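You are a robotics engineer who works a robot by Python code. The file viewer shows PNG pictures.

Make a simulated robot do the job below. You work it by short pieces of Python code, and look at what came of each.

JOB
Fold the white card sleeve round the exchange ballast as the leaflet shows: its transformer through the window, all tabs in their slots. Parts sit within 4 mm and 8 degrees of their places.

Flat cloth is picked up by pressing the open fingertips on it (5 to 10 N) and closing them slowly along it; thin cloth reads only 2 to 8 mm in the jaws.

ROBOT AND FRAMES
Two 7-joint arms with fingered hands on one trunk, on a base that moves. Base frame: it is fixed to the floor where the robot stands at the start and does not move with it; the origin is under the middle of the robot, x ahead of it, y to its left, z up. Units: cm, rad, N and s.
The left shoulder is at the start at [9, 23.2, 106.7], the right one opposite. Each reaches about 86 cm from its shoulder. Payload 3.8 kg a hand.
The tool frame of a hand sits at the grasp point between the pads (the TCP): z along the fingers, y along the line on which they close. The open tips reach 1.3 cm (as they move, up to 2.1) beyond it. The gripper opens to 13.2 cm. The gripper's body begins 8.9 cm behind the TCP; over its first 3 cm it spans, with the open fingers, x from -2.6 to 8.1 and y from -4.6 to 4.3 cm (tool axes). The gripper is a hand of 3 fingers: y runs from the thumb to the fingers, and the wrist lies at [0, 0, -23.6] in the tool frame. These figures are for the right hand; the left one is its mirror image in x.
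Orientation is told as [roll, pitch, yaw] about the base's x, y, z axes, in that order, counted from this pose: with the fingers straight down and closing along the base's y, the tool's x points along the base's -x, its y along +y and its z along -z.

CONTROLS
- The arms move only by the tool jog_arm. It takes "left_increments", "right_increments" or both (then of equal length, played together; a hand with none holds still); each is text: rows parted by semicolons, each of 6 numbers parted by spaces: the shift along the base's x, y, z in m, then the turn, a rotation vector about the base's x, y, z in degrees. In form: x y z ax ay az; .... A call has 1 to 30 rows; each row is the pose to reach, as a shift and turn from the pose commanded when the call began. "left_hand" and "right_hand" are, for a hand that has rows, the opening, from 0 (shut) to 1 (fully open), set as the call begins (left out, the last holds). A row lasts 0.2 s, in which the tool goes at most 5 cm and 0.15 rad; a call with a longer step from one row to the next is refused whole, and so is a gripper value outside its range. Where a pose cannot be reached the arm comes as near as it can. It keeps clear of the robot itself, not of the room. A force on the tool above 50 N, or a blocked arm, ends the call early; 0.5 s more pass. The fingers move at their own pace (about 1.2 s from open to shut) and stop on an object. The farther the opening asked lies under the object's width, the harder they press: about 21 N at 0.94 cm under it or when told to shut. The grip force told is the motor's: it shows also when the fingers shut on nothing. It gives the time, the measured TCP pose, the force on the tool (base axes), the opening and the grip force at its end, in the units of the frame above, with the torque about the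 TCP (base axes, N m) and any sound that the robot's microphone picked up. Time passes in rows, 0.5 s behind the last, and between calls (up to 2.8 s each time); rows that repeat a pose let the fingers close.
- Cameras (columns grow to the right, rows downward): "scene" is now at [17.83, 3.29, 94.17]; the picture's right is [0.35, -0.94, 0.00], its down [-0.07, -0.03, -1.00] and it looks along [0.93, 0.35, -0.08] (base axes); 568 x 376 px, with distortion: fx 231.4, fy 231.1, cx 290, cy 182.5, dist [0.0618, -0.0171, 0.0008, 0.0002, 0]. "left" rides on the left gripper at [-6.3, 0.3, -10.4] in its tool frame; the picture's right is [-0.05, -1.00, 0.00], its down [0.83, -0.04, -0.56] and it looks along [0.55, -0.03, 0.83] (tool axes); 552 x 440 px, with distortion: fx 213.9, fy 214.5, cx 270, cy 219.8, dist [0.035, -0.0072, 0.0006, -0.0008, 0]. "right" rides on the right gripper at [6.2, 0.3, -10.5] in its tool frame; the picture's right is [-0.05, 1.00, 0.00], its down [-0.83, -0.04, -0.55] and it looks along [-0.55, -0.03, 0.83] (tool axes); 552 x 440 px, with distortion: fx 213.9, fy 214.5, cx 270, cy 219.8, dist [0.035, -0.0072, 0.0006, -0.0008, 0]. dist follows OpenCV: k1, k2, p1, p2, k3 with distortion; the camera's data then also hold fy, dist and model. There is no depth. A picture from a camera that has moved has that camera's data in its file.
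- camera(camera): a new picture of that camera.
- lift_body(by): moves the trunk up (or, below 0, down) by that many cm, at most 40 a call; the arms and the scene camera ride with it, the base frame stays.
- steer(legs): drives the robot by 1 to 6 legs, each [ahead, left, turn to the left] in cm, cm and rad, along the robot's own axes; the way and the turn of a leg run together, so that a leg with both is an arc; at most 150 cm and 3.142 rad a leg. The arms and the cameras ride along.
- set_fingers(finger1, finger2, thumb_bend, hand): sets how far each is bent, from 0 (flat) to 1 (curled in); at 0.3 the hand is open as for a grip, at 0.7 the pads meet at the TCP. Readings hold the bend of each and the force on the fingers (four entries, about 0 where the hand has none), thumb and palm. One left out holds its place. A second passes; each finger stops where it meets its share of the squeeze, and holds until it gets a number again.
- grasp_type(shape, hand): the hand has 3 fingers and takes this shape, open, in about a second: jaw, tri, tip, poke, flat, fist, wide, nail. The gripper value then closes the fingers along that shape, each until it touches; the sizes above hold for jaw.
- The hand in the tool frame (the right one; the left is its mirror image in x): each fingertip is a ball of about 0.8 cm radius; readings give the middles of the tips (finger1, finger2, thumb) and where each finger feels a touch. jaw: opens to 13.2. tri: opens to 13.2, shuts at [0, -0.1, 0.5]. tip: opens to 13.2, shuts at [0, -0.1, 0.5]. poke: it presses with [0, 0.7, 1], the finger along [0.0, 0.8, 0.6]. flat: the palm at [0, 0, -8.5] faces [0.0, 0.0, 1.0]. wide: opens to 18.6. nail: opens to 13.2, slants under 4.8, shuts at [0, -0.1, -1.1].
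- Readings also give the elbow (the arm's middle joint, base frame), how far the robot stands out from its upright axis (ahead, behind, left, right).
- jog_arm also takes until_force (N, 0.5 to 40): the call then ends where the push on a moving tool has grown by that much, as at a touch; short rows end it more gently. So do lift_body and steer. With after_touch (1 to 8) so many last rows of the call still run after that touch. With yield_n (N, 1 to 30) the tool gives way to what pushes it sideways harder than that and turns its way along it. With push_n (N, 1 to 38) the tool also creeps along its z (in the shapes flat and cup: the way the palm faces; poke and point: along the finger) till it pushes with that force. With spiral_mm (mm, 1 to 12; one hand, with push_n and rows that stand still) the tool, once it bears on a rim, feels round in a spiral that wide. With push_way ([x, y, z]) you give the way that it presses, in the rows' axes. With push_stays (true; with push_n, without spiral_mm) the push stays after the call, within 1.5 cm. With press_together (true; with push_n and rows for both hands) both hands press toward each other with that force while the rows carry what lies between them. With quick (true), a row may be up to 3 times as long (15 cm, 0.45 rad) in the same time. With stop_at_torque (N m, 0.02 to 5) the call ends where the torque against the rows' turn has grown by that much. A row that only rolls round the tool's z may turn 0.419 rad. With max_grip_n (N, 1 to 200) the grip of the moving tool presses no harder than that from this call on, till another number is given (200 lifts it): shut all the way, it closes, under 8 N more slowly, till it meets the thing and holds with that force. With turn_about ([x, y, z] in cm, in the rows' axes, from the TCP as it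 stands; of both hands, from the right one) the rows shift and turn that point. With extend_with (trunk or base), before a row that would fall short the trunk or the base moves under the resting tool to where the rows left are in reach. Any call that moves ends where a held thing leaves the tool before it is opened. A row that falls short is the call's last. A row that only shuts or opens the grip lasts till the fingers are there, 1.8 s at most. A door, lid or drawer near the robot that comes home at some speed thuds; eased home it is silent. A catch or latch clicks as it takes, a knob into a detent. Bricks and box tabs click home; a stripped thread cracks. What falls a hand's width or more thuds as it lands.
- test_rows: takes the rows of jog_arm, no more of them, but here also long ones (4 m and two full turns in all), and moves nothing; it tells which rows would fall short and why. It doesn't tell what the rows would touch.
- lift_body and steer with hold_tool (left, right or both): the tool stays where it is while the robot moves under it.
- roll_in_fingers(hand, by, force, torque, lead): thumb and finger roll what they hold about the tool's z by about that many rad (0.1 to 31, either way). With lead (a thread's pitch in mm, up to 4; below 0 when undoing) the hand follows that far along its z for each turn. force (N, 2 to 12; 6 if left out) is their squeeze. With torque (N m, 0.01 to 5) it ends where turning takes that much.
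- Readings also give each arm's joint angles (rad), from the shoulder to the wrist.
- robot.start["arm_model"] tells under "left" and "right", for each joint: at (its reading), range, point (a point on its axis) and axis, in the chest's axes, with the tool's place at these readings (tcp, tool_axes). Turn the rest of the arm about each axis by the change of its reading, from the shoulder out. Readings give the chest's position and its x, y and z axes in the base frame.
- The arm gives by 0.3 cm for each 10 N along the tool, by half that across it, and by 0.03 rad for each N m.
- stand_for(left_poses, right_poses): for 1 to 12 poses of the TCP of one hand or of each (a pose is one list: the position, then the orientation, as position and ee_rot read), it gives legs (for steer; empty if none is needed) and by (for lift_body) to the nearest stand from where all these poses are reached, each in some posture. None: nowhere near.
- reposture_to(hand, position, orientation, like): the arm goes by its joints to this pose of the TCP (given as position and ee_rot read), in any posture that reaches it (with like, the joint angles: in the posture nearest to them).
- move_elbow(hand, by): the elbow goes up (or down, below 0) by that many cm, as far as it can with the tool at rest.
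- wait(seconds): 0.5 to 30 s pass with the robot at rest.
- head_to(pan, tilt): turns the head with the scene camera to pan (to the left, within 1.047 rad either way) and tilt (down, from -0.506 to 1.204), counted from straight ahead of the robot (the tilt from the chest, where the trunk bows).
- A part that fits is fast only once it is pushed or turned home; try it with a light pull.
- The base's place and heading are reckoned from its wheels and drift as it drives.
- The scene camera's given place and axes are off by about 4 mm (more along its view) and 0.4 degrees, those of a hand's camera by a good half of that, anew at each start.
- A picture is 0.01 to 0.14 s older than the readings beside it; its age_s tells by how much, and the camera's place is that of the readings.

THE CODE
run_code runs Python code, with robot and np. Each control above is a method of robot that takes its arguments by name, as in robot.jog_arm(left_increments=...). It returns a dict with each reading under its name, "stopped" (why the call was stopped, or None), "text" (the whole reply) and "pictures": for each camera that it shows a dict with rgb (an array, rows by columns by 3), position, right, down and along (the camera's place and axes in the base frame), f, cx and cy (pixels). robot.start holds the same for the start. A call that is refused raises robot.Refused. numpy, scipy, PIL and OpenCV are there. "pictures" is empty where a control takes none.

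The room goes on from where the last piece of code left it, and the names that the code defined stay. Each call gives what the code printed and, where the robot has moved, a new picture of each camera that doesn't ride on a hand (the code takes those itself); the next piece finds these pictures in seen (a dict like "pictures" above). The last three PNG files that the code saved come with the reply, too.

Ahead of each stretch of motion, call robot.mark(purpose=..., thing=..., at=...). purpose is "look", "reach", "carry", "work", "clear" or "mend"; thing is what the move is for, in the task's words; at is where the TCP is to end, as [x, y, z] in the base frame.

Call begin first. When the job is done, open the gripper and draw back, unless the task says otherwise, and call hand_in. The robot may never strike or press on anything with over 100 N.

Request:
begin()

```text
The code runs in /workdir/runs/start0.
clock: 0.0
left_position: [44.82, 23.31, 113.81]
left_ee_rot: [-0.001, 0.0, 0.002]
left_force: [1.0, 0.2, -0.4]
left_moment: [0.01, -0.02, 0.01]
left_finger_gap: 13.18
left_grip_force: 0.0
left_shape: jaw
left_bend: [0.3, 0.3, 0.3]
left_finger forces: [0.1, 0.0, 0.1, 0.1, 0.1, 0.0]
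left_fingertips: [[-1.19, 7.38, 0.44], [1.18, 7.43, 0.43], [0.02, -7.55, 0.48]]
left_joint angles: [2.644, 1.349, -1.393, 1.614, -0.993, 2.011, -0.602]
left_elbow: [27.79, 43.51, 123.46]
right_position: [35.77, -9.46, 110.32]
right_ee_rot: [0.0, 0.0, 0.0]
right_force: [0.6, -0.2, -0.1]
right_moment: [0.03, 0.01, -0.03]
right_finger_gap: 13.19
right_grip_force: 0.1
right_shape: jaw
right_bend: [0.3, 0.3, 0.3]
right_finger forces: [0.0, 0.0, 0.0, 0.1, 0.0, 0.0]
right_fingertips: [[1.22, 7.34, 0.52], [-1.16, 7.33, 0.6], [-0.06, -7.48, 0.44]]
right_joint angles: [2.372, 1.012, -0.876, 1.902, 2.203, -2.011, 0.089]
right_elbow: [35.87, -35.72, 119.83]
trunk travel left (down, up): [-35.0, 13.2]
robot x, y, heading: [0.29, -0.03, -0.005]
stands out: [53.6, 28.0, 50.3, 42.9]
chest position: [4.69, -0.07, 104.97]
chest axes: [[0.874, 0.0, -0.4859], [0.0, 1.0, 0.0], [0.4859, 0.0, 0.874]]
head pan, tilt: [0.361, 0.079]
at 0 s; pictures: scene
```

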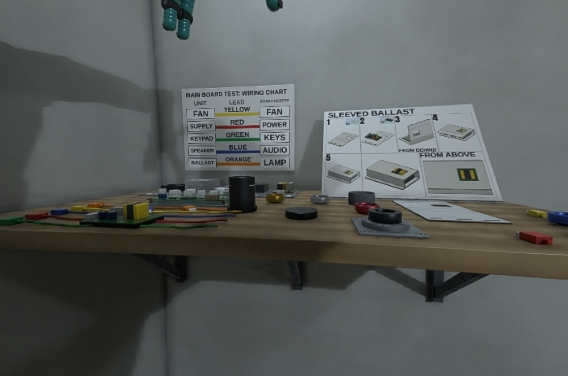

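```python
import cv2, json
from PIL import Image
print(robot.start.keys())
print(robot.start['text'])
def save(p,name,s=2,crop=None):
    im=p['rgb']
    if crop: im=im[crop[1]:crop[3],crop[0]:crop[2]]
    im=cv2.resize(np.ascontiguousarray(im),None,fx=s,fy=s,interpolation=cv2.INTER_CUBIC)
    Image.fromarray(im).save(name)
P={}
for c in ['scene','left','right']:
    r=robot.camera(camera=c)
    P[c]=r['pictures'][c]
    print(c,{k:v for k,v in P[c].items() if k!='rgb'})
save(P['scene'],'s.png',3)
save(P['left'],'l.png',2)
save(P['right'],'r.png',2)
print(robot.start['arm_model'])
```

```text
dict_keys(['stopped', 'text', 'clock', 'left_position', 'left_ee_rot', 'left_force', 'left_moment', 'left_finger_gap', 'left_grip_force', 'left_shape', 'left_bend', 'left_finger forces', 'left_fingertips', 'left_joint angles', 'left_elbow', 'right_position', 'right_ee_rot', 'right_force', 'right_moment', 'right_finger_gap', 'right_grip_force', 'right_shape', 'right_bend', 'right_finger forces', 'right_fingertips', 'right_joint angles', 'right_elbow', 'trunk travel left (down, up)', 'robot x, y, heading', 'stands out', 'chest position', 'chest axes', 'head pan, tilt', 'pictures', 'arm_model'])
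clock: 0.0
left_position: [44.82, 23.31, 113.81]
left_ee_rot: [-0.001, 0.0, 0.002]
left_force: [1.0, 0.2, -0.4]
left_moment: [0.01, -0.02, 0.01]
left_finger_gap: 13.18
left_grip_force: 0.0
left_shape: jaw
left_bend: [0.3, 0.3, 0.3]
left_finger forces: [0.1, 0.0, 0.1, 0.1, 0.1, 0.0]
left_fingertips: [[-1.19, 7.38, 0.44], [1.18, 7.43, 0.43], [0.02, -7.55, 0.48]]
left_joint angles: [2.644, 1.349, -1.393, 1.614, -0.993, 2.011, -0.602]
left_elbow: [27.79, 43.51, 123.46]
right_position: [35.77, -9.46, 110.32]
right_ee_rot: [0.0, 0.0, 0.0]
right_force: [0.6, -0.2, -0.1]
right_moment: [0.03, 0.01, -0.03]
right_finger_gap: 13.19
right_grip_force: 0.1
right_shape: jaw
right_bend: [0.3, 0.3, 0.3]
right_finger forces: [0.0, 0.0, 0.0, 0.1, 0.0, 0.0]
right_fingertips: [[1.22, 7.34, 0.52], [-1.16, 7.33, 0.6], [-0.06, -7.48, 0.44]]
right_joint angles: [2.372, 1.012, -0.876, 1.902, 2.203, -2.011, 0.089]
right_elbow: [35.87, -35.72, 119.83]
trunk travel left (down, up): [-35.0, 13.2]
robot x, y, heading: [0.29, -0.03, -0.005]
stands out: [53.6, 28.0, 50.3, 42.9]
chest position: [4.69, -0.07, 104.97]
chest axes: [[0.874, 0.0, -0.4859], [0.0, 1.0, 0.0], [0.4859, 0.0, 0.874]]
head pan, tilt: [0.361, 0.079]
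scene {'position': array([17.83,  3.29, 94.17]), 'right': array([ 0.3538, -0.9353,  0.    ]), 'down': array([-0.0741, -0.028 , -0.9969]), 'along': array([ 0.9324,  0.3527, -0.0792]), 'f': 231.4, 'cx': 290.0, 'cy': 182.5, 'fy': 231.1, 'dist': array([ 0.0618, -0.0171,  0.0008,  0.0002,  0.    ]), 'model': 'radial', 'age_s': 0.032}
left {'position': array([ 51.02,  23.7 , 124.1 ]), 'right': array([ 0.0547, -0.9985,  0.0014]), 'down': array([-0.8302, -0.0447,  0.5556]), 'along': array([-0.5547, -0.0315, -0.8315]), 'f': 213.9, 'cx': 270.0, 'cy': 219.8, 'fy': 214.5, 'dist': array([ 0.035 , -0.0072,  0.0006, -0.0008,  0.    ]), 'model': 'radial', 'age_s': 0.034}
right {'position': array([ 29.75,  -9.1 , 120.75]), 'right': array([ 0.0518,  0.9986, -0.001 ]), 'down': array([ 0.8304, -0.0425,  0.5555]), 'along': array([ 0.5548, -0.0295, -0.8315]), 'f': 213.9, 'cx': 270.0, 'cy': 219.8, 'fy': 214.5, 'dist': array([ 0.035 , -0.0072,  0.0006, -0.0008,  0.    ]), 'model': 'radial', 'age_s': 0.049}
{'left': {'at': [2.644, 1.34949, -1.39365, 1.6146, -0.99397, 2.00992, -0.60179], 'range': [[-1.15192, 2.96706], [-0.40143, 2.56563], [-2.56563, 2.56563], [0.03491, 2.51327], [-2.86234, 2.86234], [-2.00713, 2.00713], [-3.00197, 3.00197]], 'point': [[2.0, 17.39, 0.0], [2.97, 23.16, 3.66], [5.27, 29.92, 10.18], [11.38, 43.58, 27.33], [14.42, 38.46, 35.33], [19.32, 23.39, 47.92], [21.99, 23.38, 43.11]], 'axis': [[0.0, -0.9553, -0.2955], [-0.8788, -0.141, 0.456], [-0.2377, -0.6991, -0.6744], [0.9379, 0.0153, -0.3465], [-0.2419, 0.7448, -0.6219], [0.7199, 0.5675, 0.3997], [-0.486, 0.001, 0.8739]], 'slides': [False, False, False, False, False, False, False], 'tcp': [30.8, 23.36, 27.26], 'tool_axes': [[-0.8739, -0.0016, -0.486], [-0.0009, 1.0, -0.0017], [0.486, -0.001, -0.8739]]}, 'right': {'at': [2.37173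, 1.01194, -0.87598, 1.90276, 2.20295, -2.0101, 0.08831], 'range': [[-1.15192, 2.96706], [-0.40143, 2.56563], [-2.56563, 2.56563], [0.03491, 2.51327], [-2.86234, 2.86234], [-2.00713, 2.00713], [-3.00197, 3.00197]], 'point': [[2.0, -17.39, 0.0], [3.42, -23.26, 3.35], [8.52, -27.74, 10.24], [20.08, -35.85, 28.08], [18.82, -27.8, 33.83], [13.23, -9.55, 40.57], [15.9, -9.55, 35.76]], 'axis': [[0.0, -0.9553, 0.2955], [0.718, -0.2057, -0.665], [0.527, -0.4635, 0.7124], [-0.8427, -0.3939, 0.3671], [-0.2762, 0.9015, 0.3333], [0.8708, 0.088, 0.4836], [0.4855, 0.0002, -0.8742]], 'slides': [False, False, False, False, False, False, False], 'tcp': [24.71, -9.55, 19.91], 'tool_axes': [[-0.8742, 0.0003, -0.4855], [0.0001, 1.0, 0.0003], [0.4855, 0.0002, -0.8742]]}}
at 0 s; pictures: s.png, l.png, r.png
```

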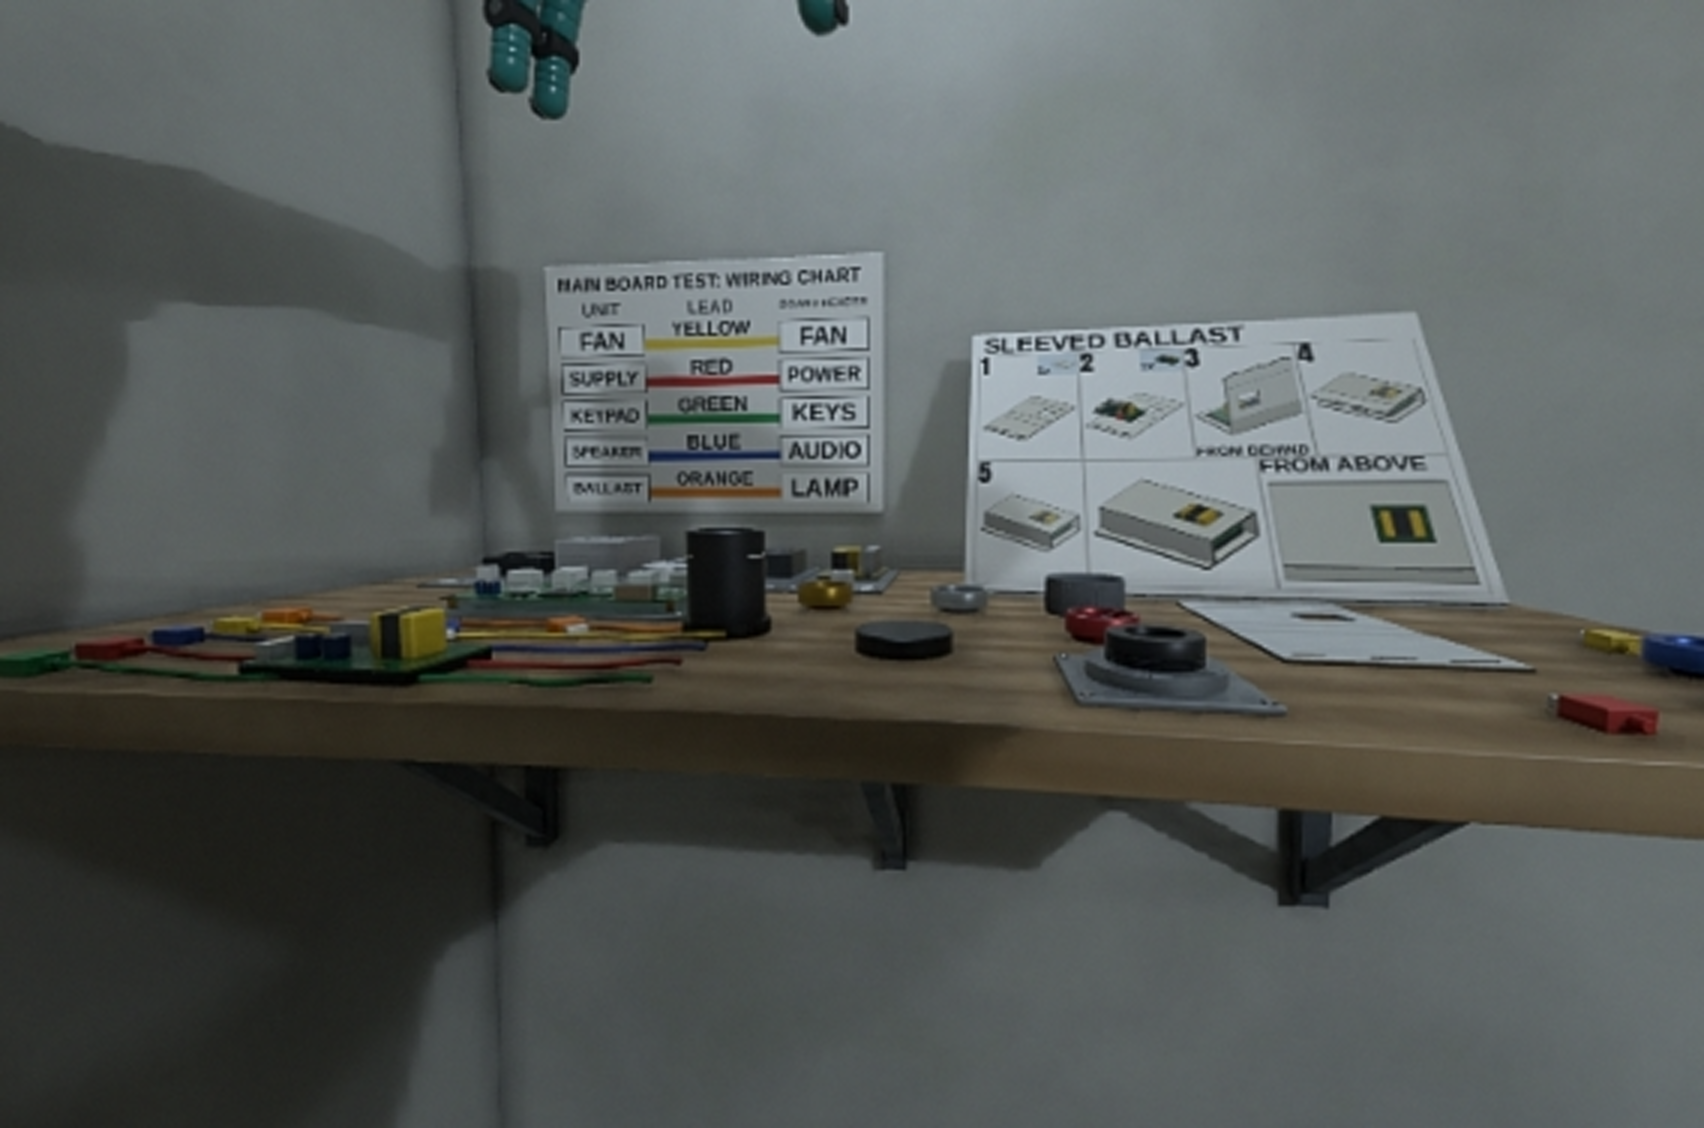

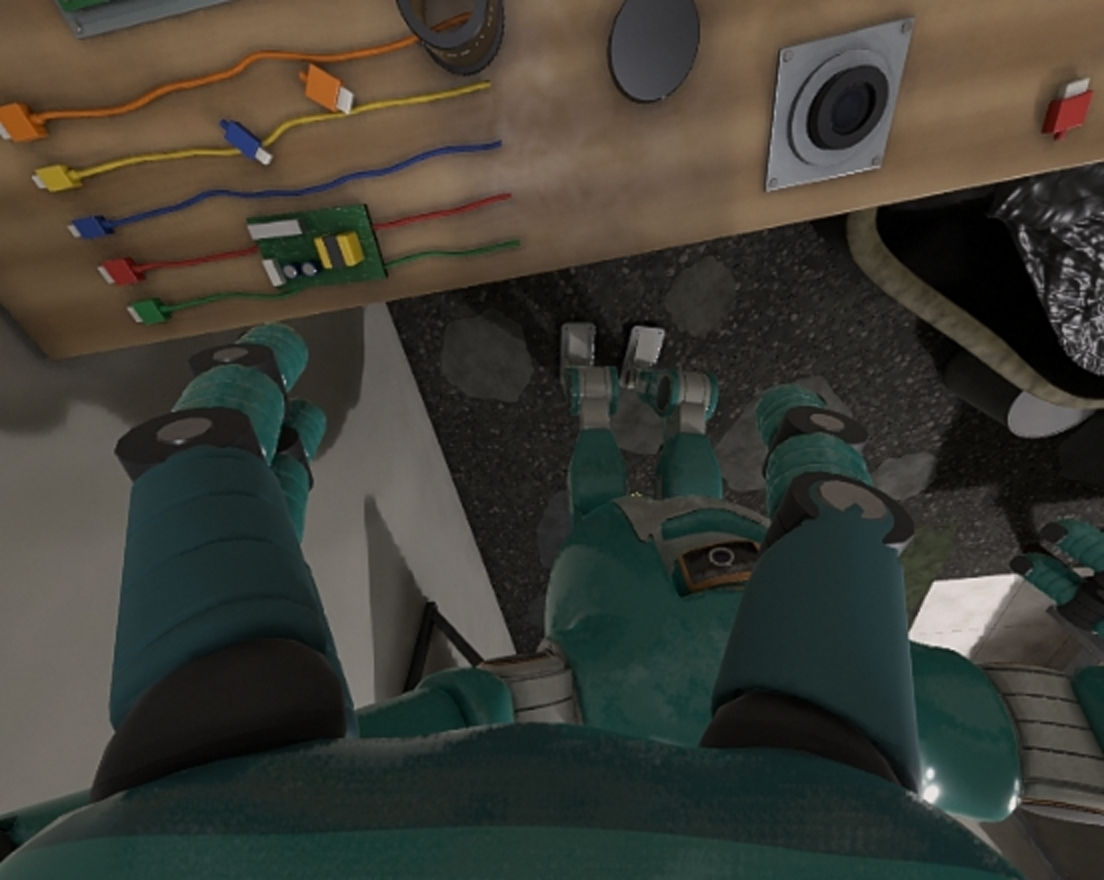

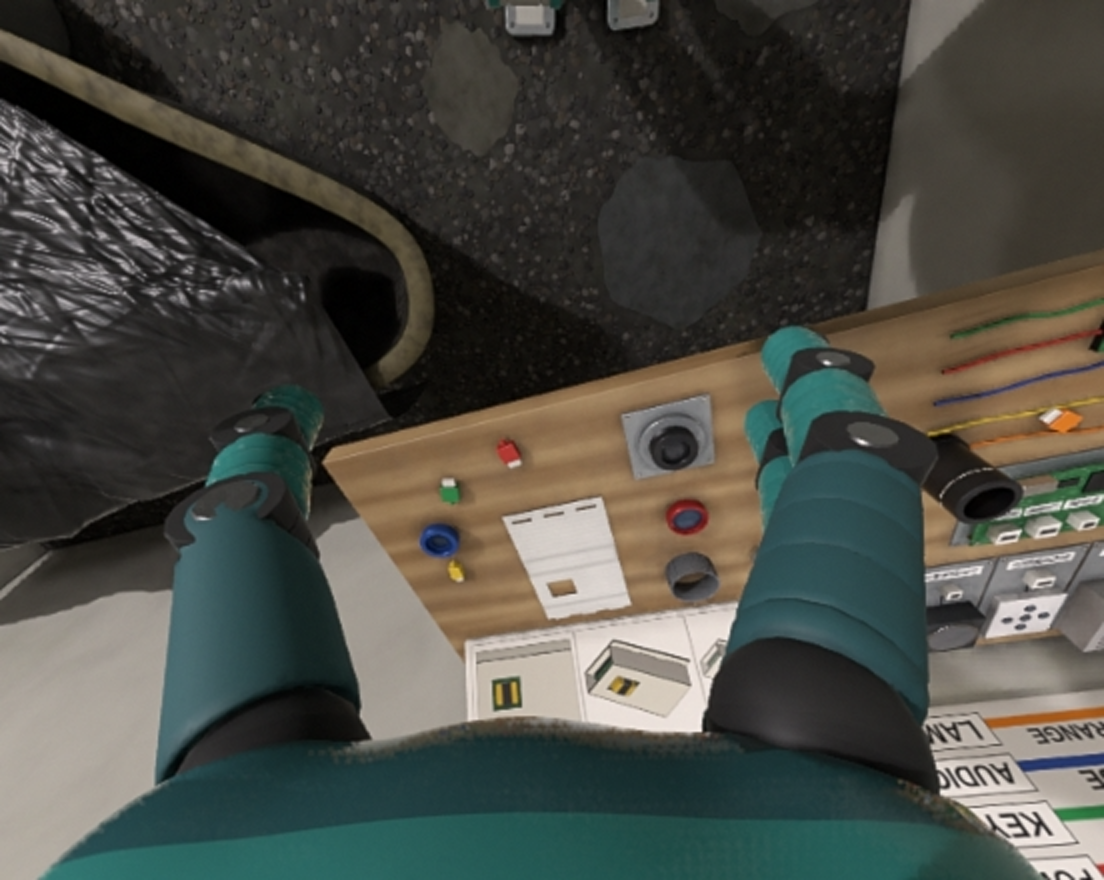

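```python
save(P['scene'],'s.png',8,(315,95,510,235))
save(P['right'],'r.png',7,(200,185,380,370))
save(P['left'],'l.png',8,(90,70,240,170))
```

```text
at 0 s; pictures: s.png, r.png, l.png
```

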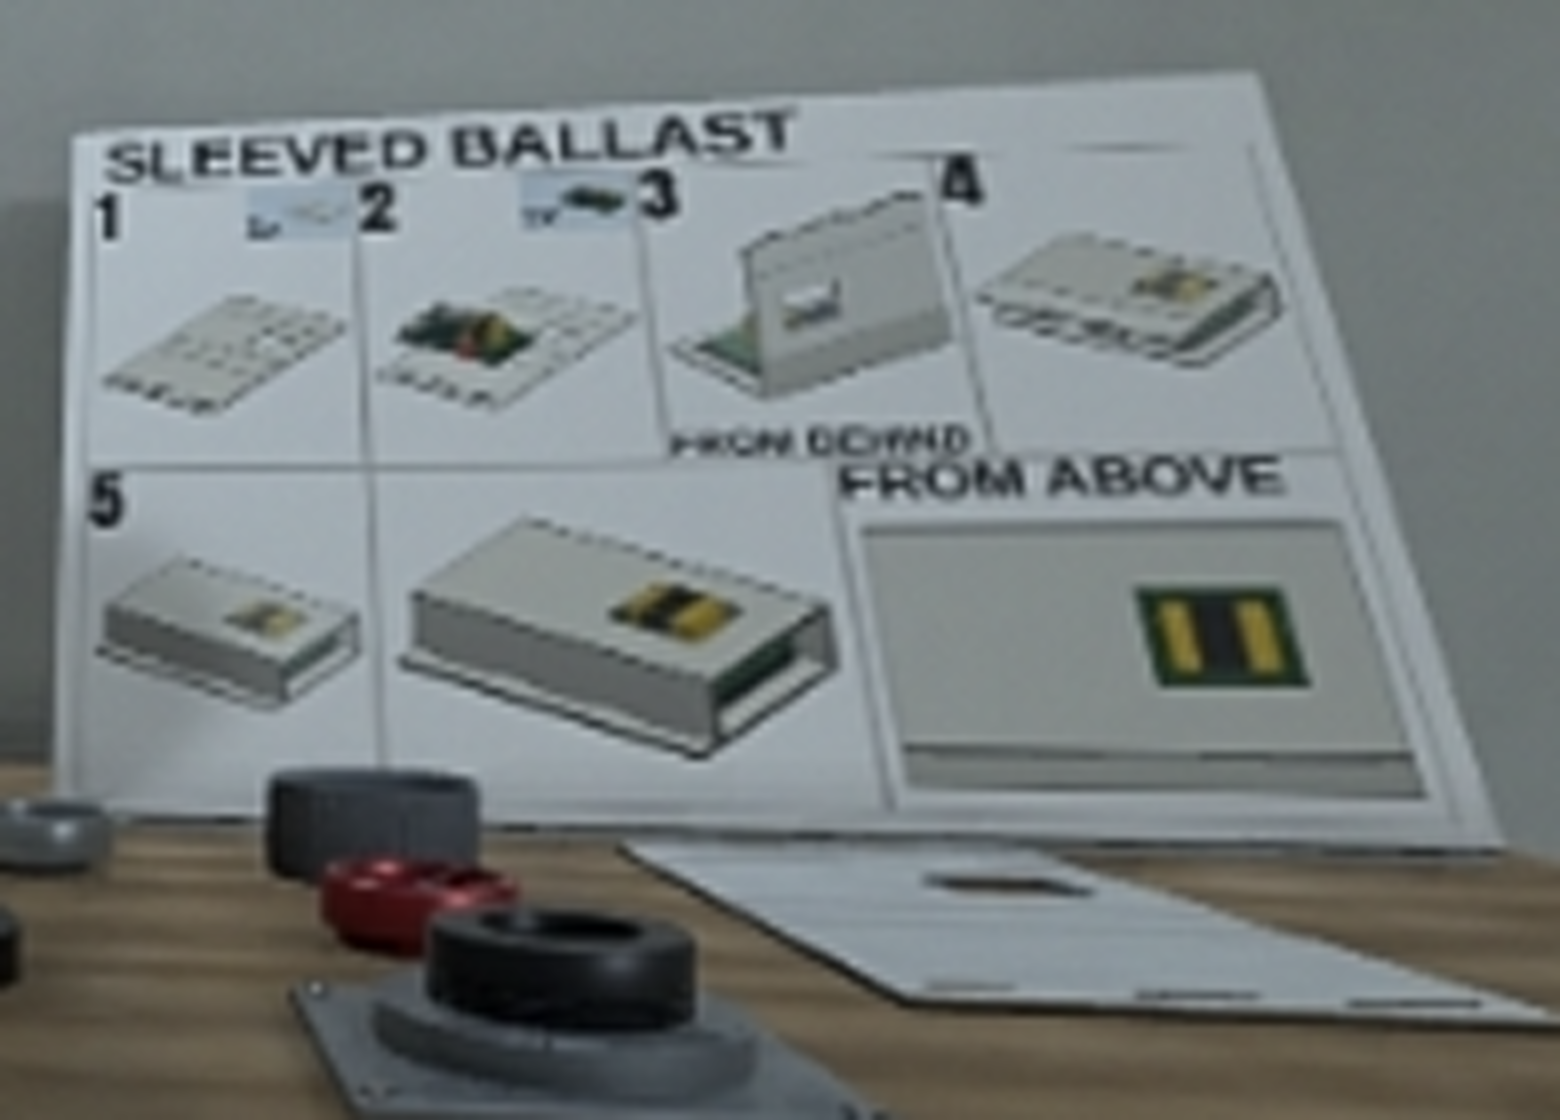

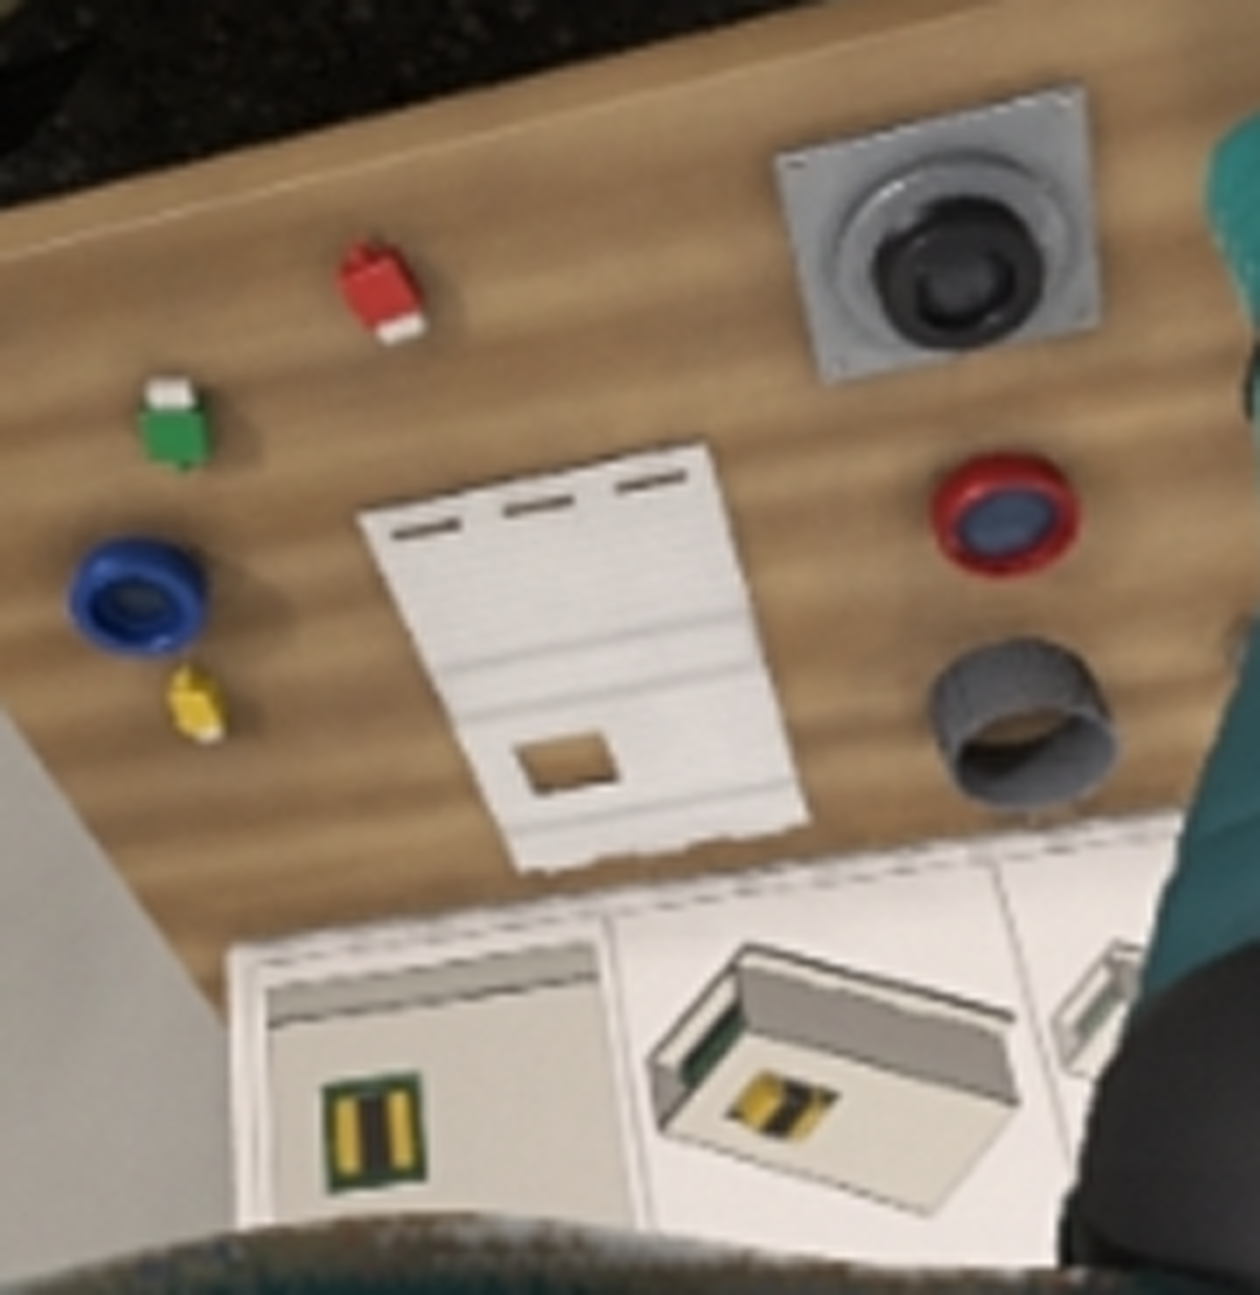

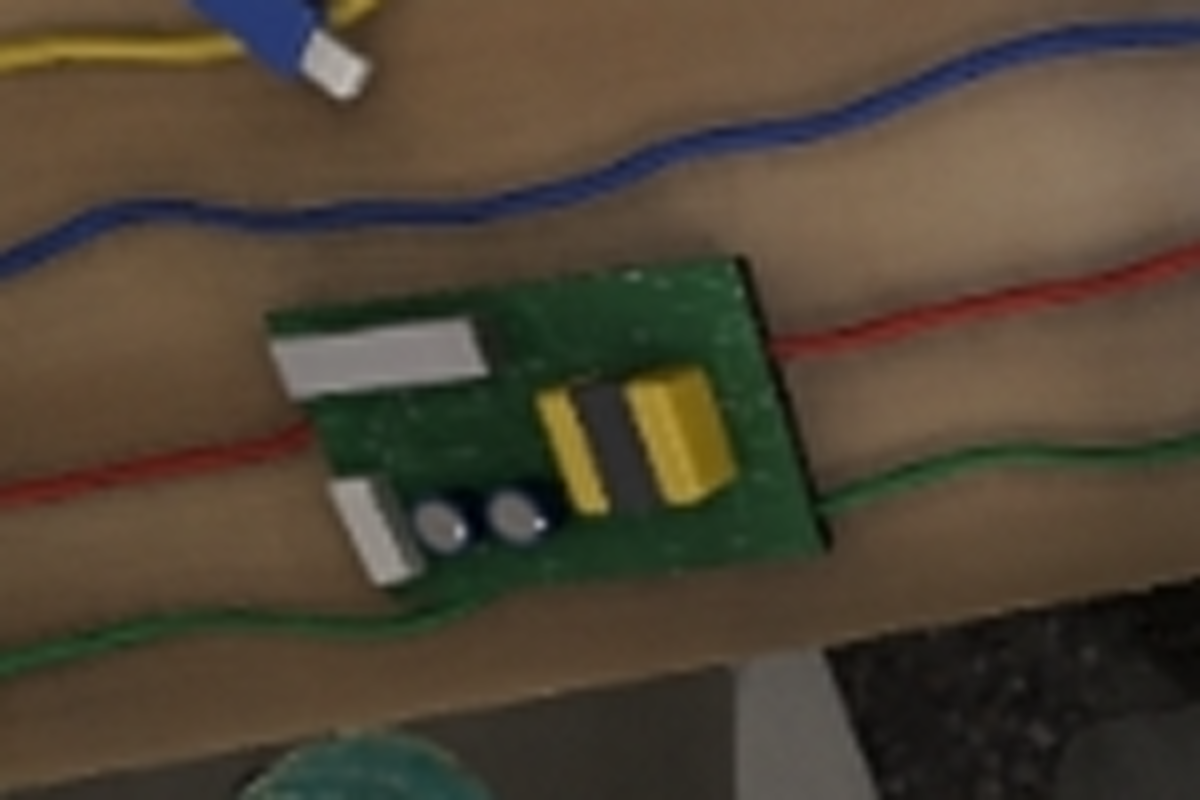

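```python
from scipy.spatial.transform import Rotation as Rot
def K_of(p): return np.array([[p['f'],0,p['cx']],[0,p.get('fy',p['f']),p['cy']],[0,0,1.]])
def Rc(p): return np.stack([p['right'],p['down'],p['along']],1)
def ray(p,u,v):
    n=cv2.undistortPoints(np.array([[[u,v]]],float),K_of(p),np.array(p['dist'],float))[0,0]
    d=Rc(p)@np.array([n[0],n[1],1.]); return np.array(p['position'],float),d/np.linalg.norm(d)
def onz(p,u,v,z):
    o,d=ray(p,u,v); return o+d*(z-o[2])/d[2]
def proj(p,X):
    X=np.atleast_2d(np.array(X,float)); Y=(X-p['position'])@Rc(p)
    x=Y[:,0]/Y[:,2]; y=Y[:,1]/Y[:,2]; k1,k2,p1,p2,k3=p['dist']; r2=x*x+y*y
    f=1+k1*r2+k2*r2*r2+k3*r2**3
    xd=x*f+2*p1*x*y+p2*(r2+2*x*x); yd=y*f+p1*(r2+2*y*y)+2*p2*x*y
    o=np.stack([p['f']*xd+p['cx'],p.get('fy',p['f'])*yd+p['cy']],1)
    o[(Y[:,2]<=0)|(r2>4)]=-1000
    return o
def tri(obs):
    A=np.zeros((3,3));b=np.zeros(3);rs=[]
    for p,u,v in obs:
        o,d=ray(p,u,v);M=np.eye(3)-np.outer(d,d);A+=M;b+=M@o;rs.append((o,M))
    X=np.linalg.solve(A,b);return X,[round(float(np.linalg.norm(M@(X-o))),2) for o,M in rs]
def top(p,z,x0,x1,y0,y1,s=20,name=None,grid=5):
    # up = +x, left=+y
    xs=x1-(np.arange(int((x1-x0)*s))+.5)/s; ys=y1-(np.arange(int((y1-y0)*s))+.5)/s
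    XX,YY=np.meshgrid(xs,ys,indexing='ij')
    uv=proj(p,np.stack([XX.ravel(),YY.ravel(),np.full(XX.size,z)],1)).reshape(*XX.shape,2).astype(np.float32)
    im=cv2.remap(np.ascontiguousarray(p['rgb']),uv[...,0],uv[...,1],cv2.INTER_CUBIC)
    if grid:
        for x in np.arange(np.ceil(x0/grid)*grid,x1,grid):
            r=int((x1-x)*s); cv2.line(im,(0,r),(12,r),(255,255,0),1); cv2.putText(im,'%g'%x,(14,r+4),0,.45,(255,255,0),1)
            for y in np.arange(np.ceil(y0/grid)*grid,y1,grid):
                cv2.circle(im,(int((y1-y)*s),r),1,(0,255,255),-1)
        for y in np.arange(np.ceil(y0/grid)*grid,y1,grid):
            c=int((y1-y)*s); cv2.line(im,(c,0),(c,12),(255,255,0),1); cv2.putText(im,'%g'%y,(c-8,26),0,.45,(255,255,0),1)
    if name: Image.fromarray(im).save(name)
    return im
S,L,R=P['scene'],P['left'],P['right']
def z8(x,y,s,x0,y0): return (x0+(x+.5)/s-.5,y0+(y+.5)/s-.5)
# card corners
print(tri([(S,*z8(905,1000,8,315,95)),(R,*z8(707,443,7,200,185))]))
print(tri([(S,*z8(620,846,8,315,95)),(R,*z8(810,822,7,200,185))]))
print(tri([(S,*z8(1533,668,3,0,0)),(R,*z8(357,514,7,200,185))]))
# plate corners
print(tri([(S,*z8(1286,708,3,0,0)),(R,*z8(775,155,7,200,185)),(L,*z8(880,168,2,0,0))]))
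print(tri([(S,*z8(1078,700,3,0,0)),(R,*z8(1083,88,7,200,185)),(L,*z8(766,191,2,0,0))]))
print(tri([(S,*z8(1055,655,3,0,0)),(R,*z8(1101,322,7,200,185)),(L,*z8(780,49,2,0,0))]))
print(tri([(S,*z8(652,680,3,0,0)),(R,*z8(953,335,2,0,0)),(L,*z8(520,243,2,0,0))]))
```

```text
(array([61.13408755, -4.16659518, 85.1618978 ]), [0.11, 0.11])
(array([80.0244317 ,  0.14360031, 85.31469755]), [0.15, 0.15])
(array([ 63.5332942 , -15.32715498,  85.23958201]), [0.05, 0.05])
(array([51.03018397, -2.44552713, 85.03362141]), [0.26, 0.06, 0.24])
(array([49.30641951,  5.63021736, 84.99231107]), [0.19, 0.03, 0.21])
(array([57.31465574,  7.51305339, 84.97172092]), [0.31, 0.09, 0.3])
(array([44.70637178, 24.83443752, 85.23262317]), [0.19, 0.07, 0.18])
at 0 s; pictures: none, as the robot has not moved
```

```python
top(R,85.1,35,100,-40,40,16,'r.png')
top(L,85.1,30,75,-20,70,16,'l.png')
top(S,85.1,30,100,-40,70,12,'s.png');
```

```text
at 0 s; pictures: r.png, l.png, s.png
```

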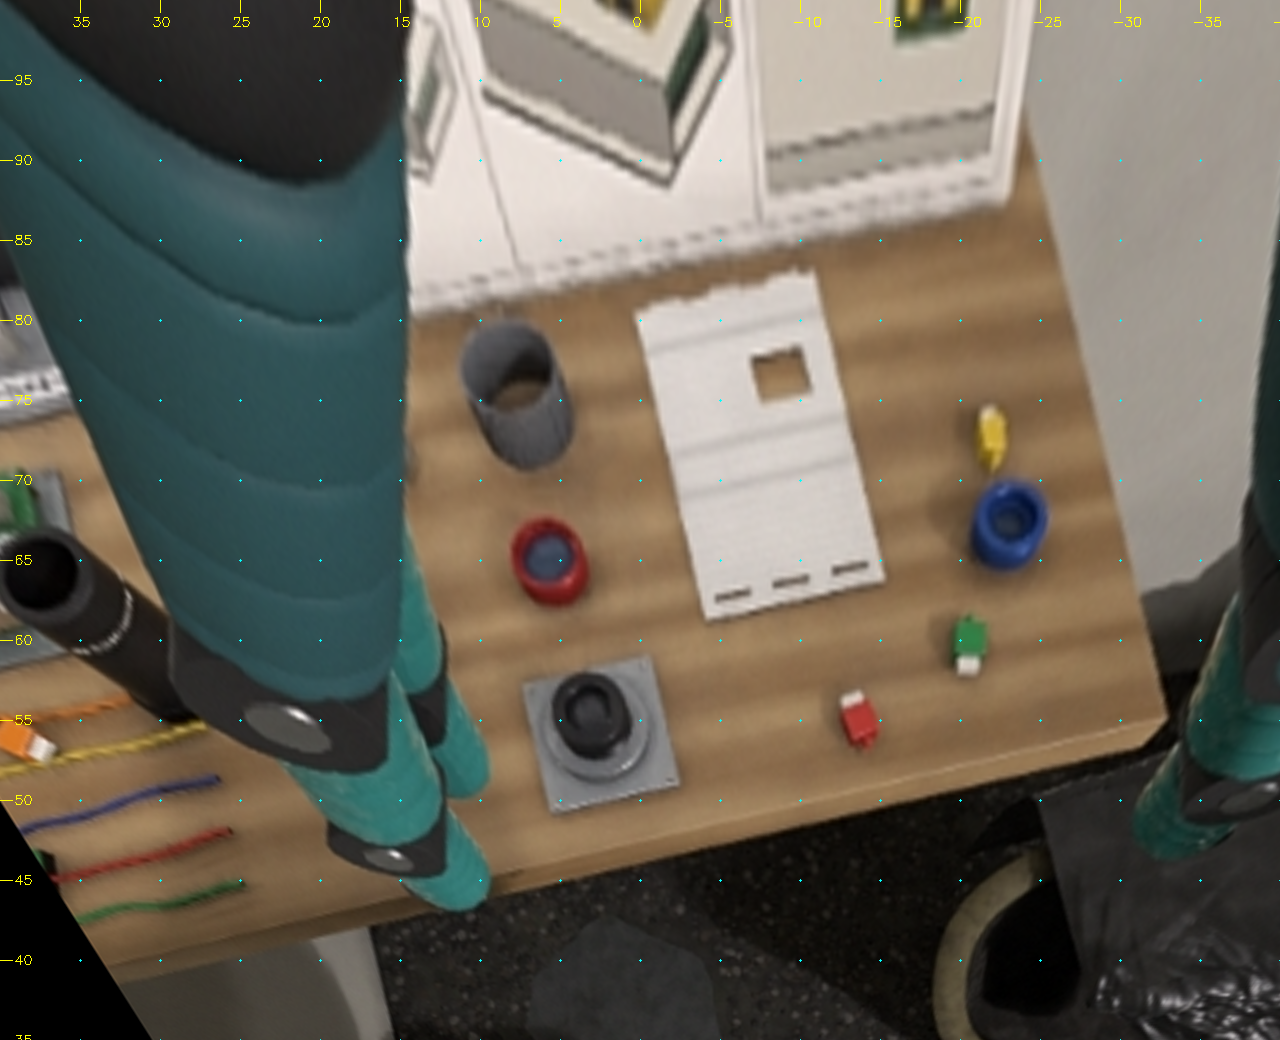

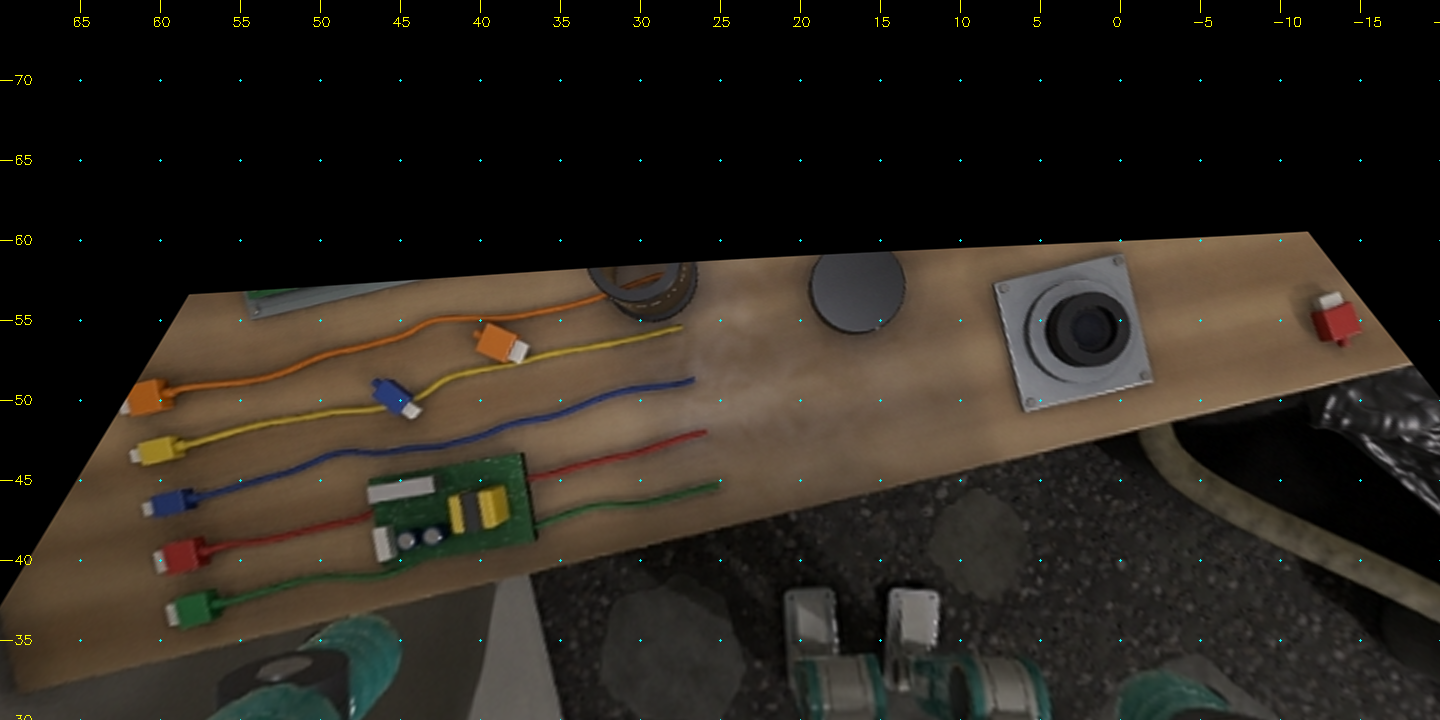

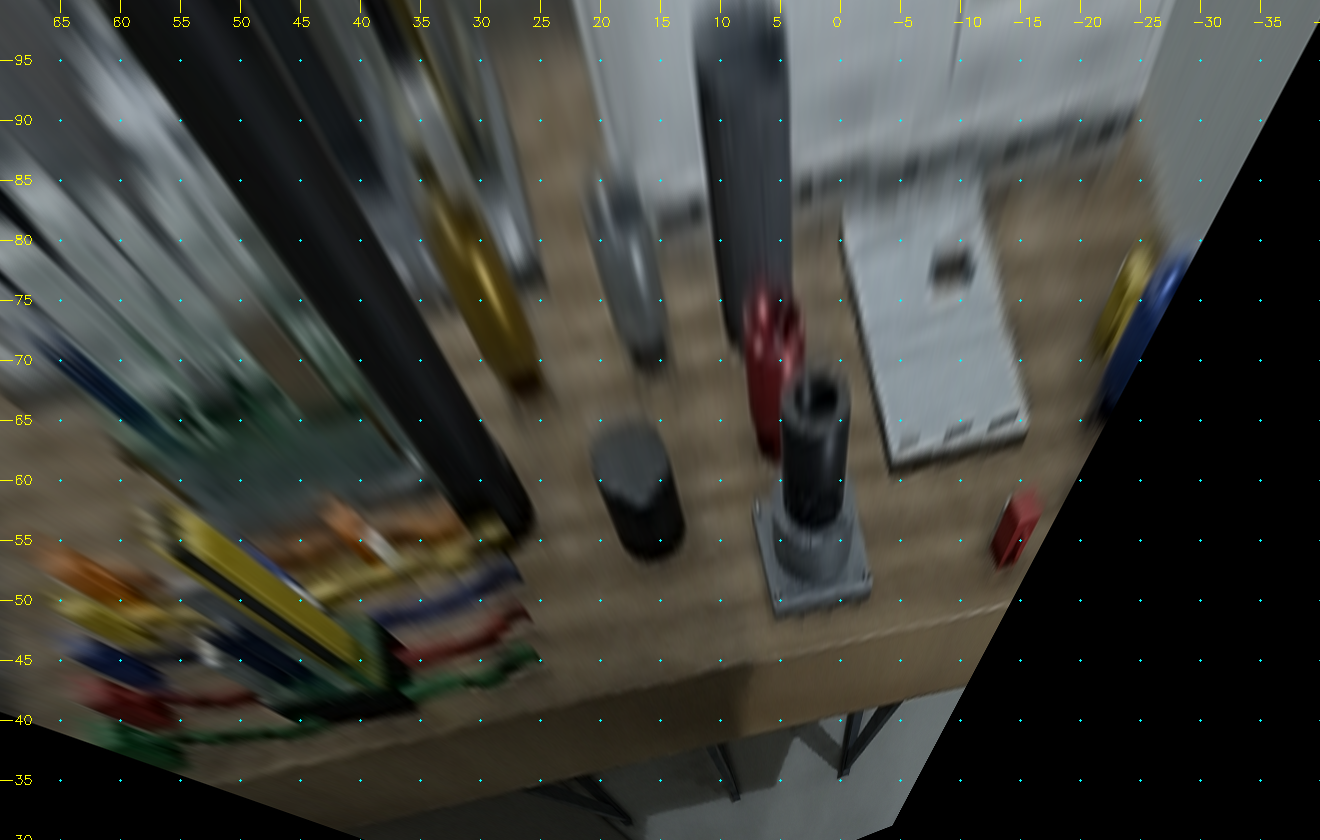

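```python
top(R,0,-40,140,-130,80,5,'r.png',grid=20)
top(L,0,-60,80,-110,90,5,'l.png',grid=20)
a=onz(R,327/2,458/2,85.1); b=onz(L,50/2,358/2,85.1); c=onz(L,1100/2,163/2,85.1); d=onz(R,1100/2,268/2,85.1)
print(a,b,c,d,np.degrees(np.arctan2(a[0]-b[0],b[1]-a[1])),np.degrees(np.arctan2(c[0]-b[0],b[1]-c[1])))
# leaflet corners
for uv in [(60,822),(1505,850)]: print(onz(S,*z8(*uv,8,315,95),85.0))
print(robot.stand_for(left_poses=[[43,41.5,87,0,0,-1.35],[66,-10,87,0,0,-1.35]],right_poses=[[78,-12,86,0,0,0.22],[63,-12,88,0,0,0.22]])['text'])
```

```text
[ 54.66944812 -32.22919192  85.1       ] [31.76549249 68.78582702 85.1       ] [ 52.04269027 -18.24221532  85.1       ] [39.92553248 33.40852691 85.1       ] 12.77513649839405 13.115698629974908
[80.46538506 17.49766472 85.        ]
[ 91.34461767 -24.99348064  85.        ]
legs: [[22.5, -7.5, 0.0]]
by: 0.0
at 0 s; pictures: scene, r.png, l.png
```

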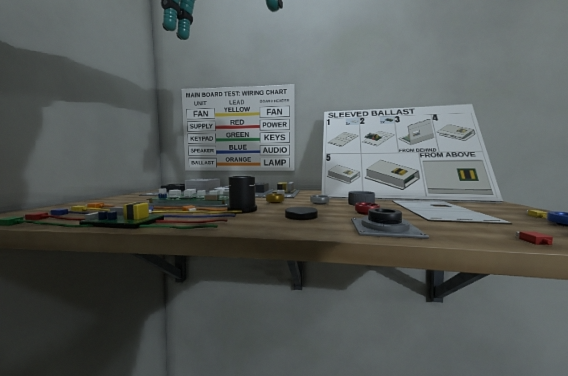

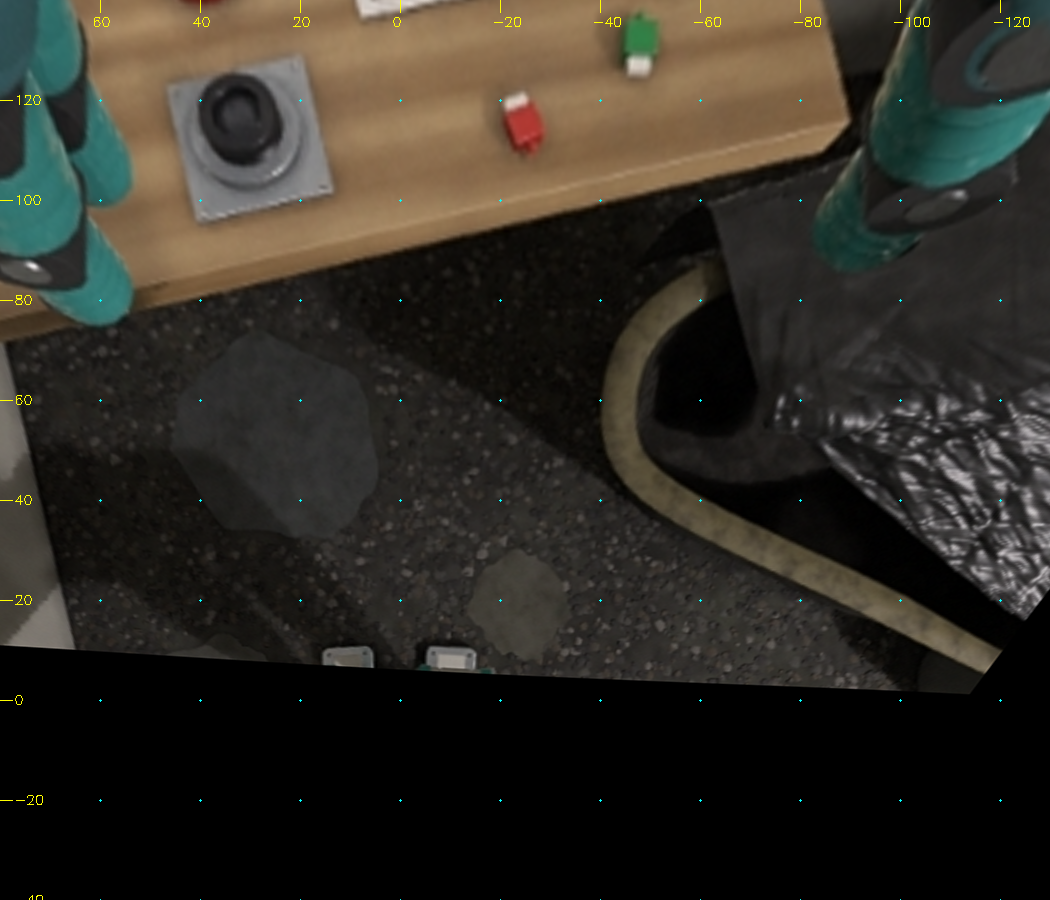

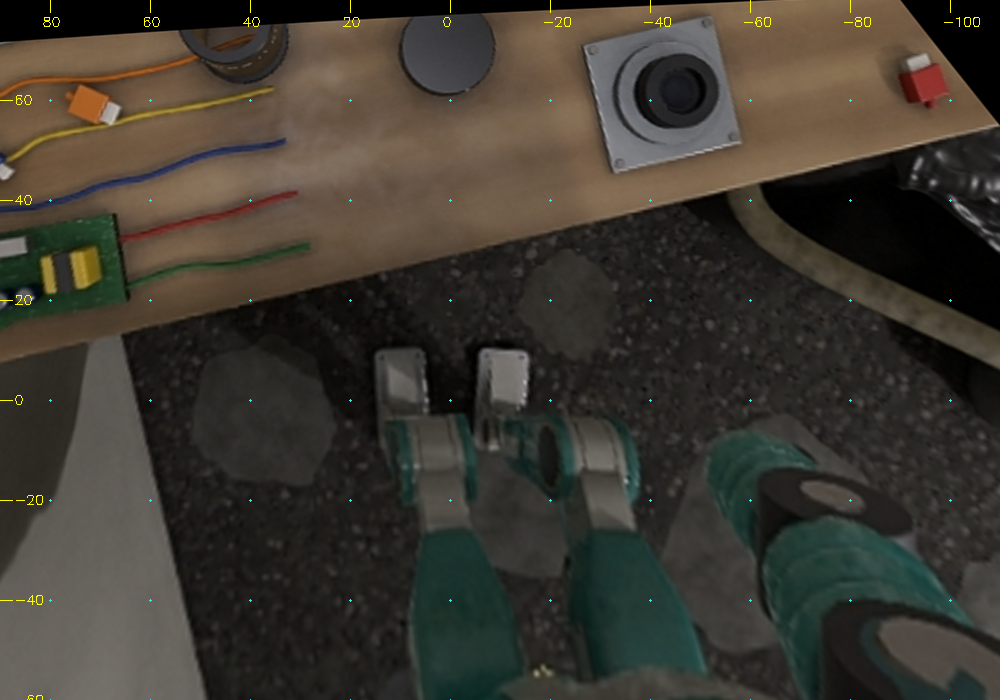

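```python
robot.mark(purpose="reach",thing="exchange ballast",at=[43,41,88])
r=robot.lift_body(by=13)
print(r['text'])
```

```text
clock: 2.1
left_position: [45.15, 23.45, 126.59]
left_ee_rot: [0.001, 0.001, 0.002]
left_force: [0.3, 0.4, -0.2]
left_moment: [-0.04, -0.03, 0.03]
left_finger_gap: 13.18
left_grip_force: 0.0
left_shape: jaw
left_bend: [0.3, 0.3, 0.3]
left_finger forces: [0.1, 0.0, 0.0, 0.0, 0.1, 0.1]
left_fingertips: [[-1.19, 7.38, 0.44], [1.18, 7.43, 0.43], [0.02, -7.55, 0.48]]
left_joint angles: [2.107, 1.14, -1.271, 1.375, -1.126, 2.005, -0.757]
left_elbow: [24.54, 40.94, 136.3]
right_position: [36.2, -9.38, 123.03]
right_ee_rot: [0.0, 0.003, -0.002]
right_force: [-0.1, -0.7, -0.7]
right_moment: [0.01, 0.01, 0.01]
right_finger_gap: 13.19
right_grip_force: 0.0
right_shape: jaw
right_bend: [0.3, 0.3, 0.3]
right_finger forces: [0.0, 0.0, 0.0, 0.0, 0.0, 0.1]
right_fingertips: [[1.22, 7.34, 0.52], [-1.16, 7.33, 0.6], [-0.06, -7.48, 0.44]]
right_joint angles: [1.948, 0.895, -0.908, 1.724, 2.054, -2.007, -0.133]
right_elbow: [30.1, -35.13, 132.72]
trunk travel left (down, up): [-48.0, 0.2]
robot x, y, heading: [0.31, -0.03, -0.005]
stands out: [53.8, 28.0, 47.5, 42.4]
chest position: [-1.29, -0.09, 118.15]
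chest axes: [[0.9909, 0.0, -0.1349], [0.0, 1.0, -0.0001], [0.1349, 0.0001, 0.9909]]
head pan, tilt: [0.361, 0.079]
at 2 s; pictures: scene
```

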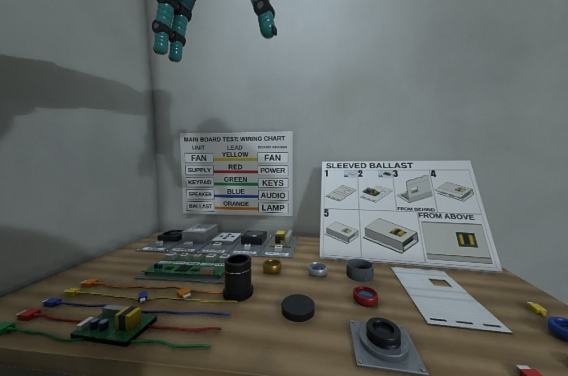

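```python
P1={c:robot.camera(camera=c)['pictures'][c] for c in ['scene','left','right']}
print({k:v for k,v in P1['scene'].items() if k!='rgb'})
save(P1['scene'],'s.png',7,(315,155,530,340))
save(P1['right'],'r.png',2)
AM=robot.start['arm_model']
def fk(side,q,cp,ca):
    m=AM[side]; Rm=np.eye(3); t=np.zeros(3); pts=[]
    for i in range(7):
        p=np.array(m['point'][i]); a=np.array(m['axis'][i]); a=a/np.linalg.norm(a)
        pts.append(Rm@p+t)
        Ri=Rot.from_rotvec(a*(q[i]-m['at'][i])).as_matrix()
        t=t+Rm@(p-Ri@p); Rm=Rm@Ri
    tcp=Rm@np.array(m['tcp'])+t; T=Rm@np.array(m['tool_axes']).T
    C=np.array(ca).T; cp=np.array(cp)
    return cp+C@tcp, C@T, [cp+C@p for p in pts]
for s in ['left','right']:
    a,b,c=fk(s,r[s+'_joint angles'],r['chest position'],r['chest axes']); print(a.round(2),r[s+'_position'],b.round(3),np.round(c,1))
```

```text
{'position': array([ 19.68,   3.3 , 110.59]), 'right': array([ 3.538e-01, -9.353e-01, -4.000e-04]), 'down': array([-0.0756, -0.0282, -0.9967]), 'along': array([ 0.9323,  0.3527, -0.0807]), 'f': 231.4, 'cx': 290.0, 'cy': 182.5, 'fy': 231.1, 'dist': array([ 0.0618, -0.0171,  0.0008,  0.0002,  0.    ]), 'model': 'radial', 'age_s': 0.029}
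[ 45.18  23.28 126.49] [45.15, 23.45, 126.59] [[-1.    -0.003 -0.002]
 [-0.003  1.     0.   ]
 [ 0.002  0.    -1.   ]] [[  0.7  17.3 117.9]
 [  2.8  23.3 120.6]
 [  9.   29.2 125. ]
 [ 25.   40.6 136.5]
 [ 32.6  36.6 141.6]
 [ 45.2  23.3 150.1]
 [ 45.2  23.3 144.6]]
[ 36.33  -9.63 123.06] [36.2, -9.38, 123.03] [[-1.     0.    -0.004]
 [ 0.     1.    -0.001]
 [ 0.004 -0.001 -1.   ]] [[  0.7 -17.5 117.9]
 [  2.9 -23.6 120.3]
 [ 10.9 -27.9 123.6]
 [ 30.3 -35.4 132.9]
 [ 33.9 -27.8 138.2]
 [ 36.4  -9.6 146.7]
 [ 36.4  -9.6 141.2]]
at 2 s; pictures: s.png, r.png
```

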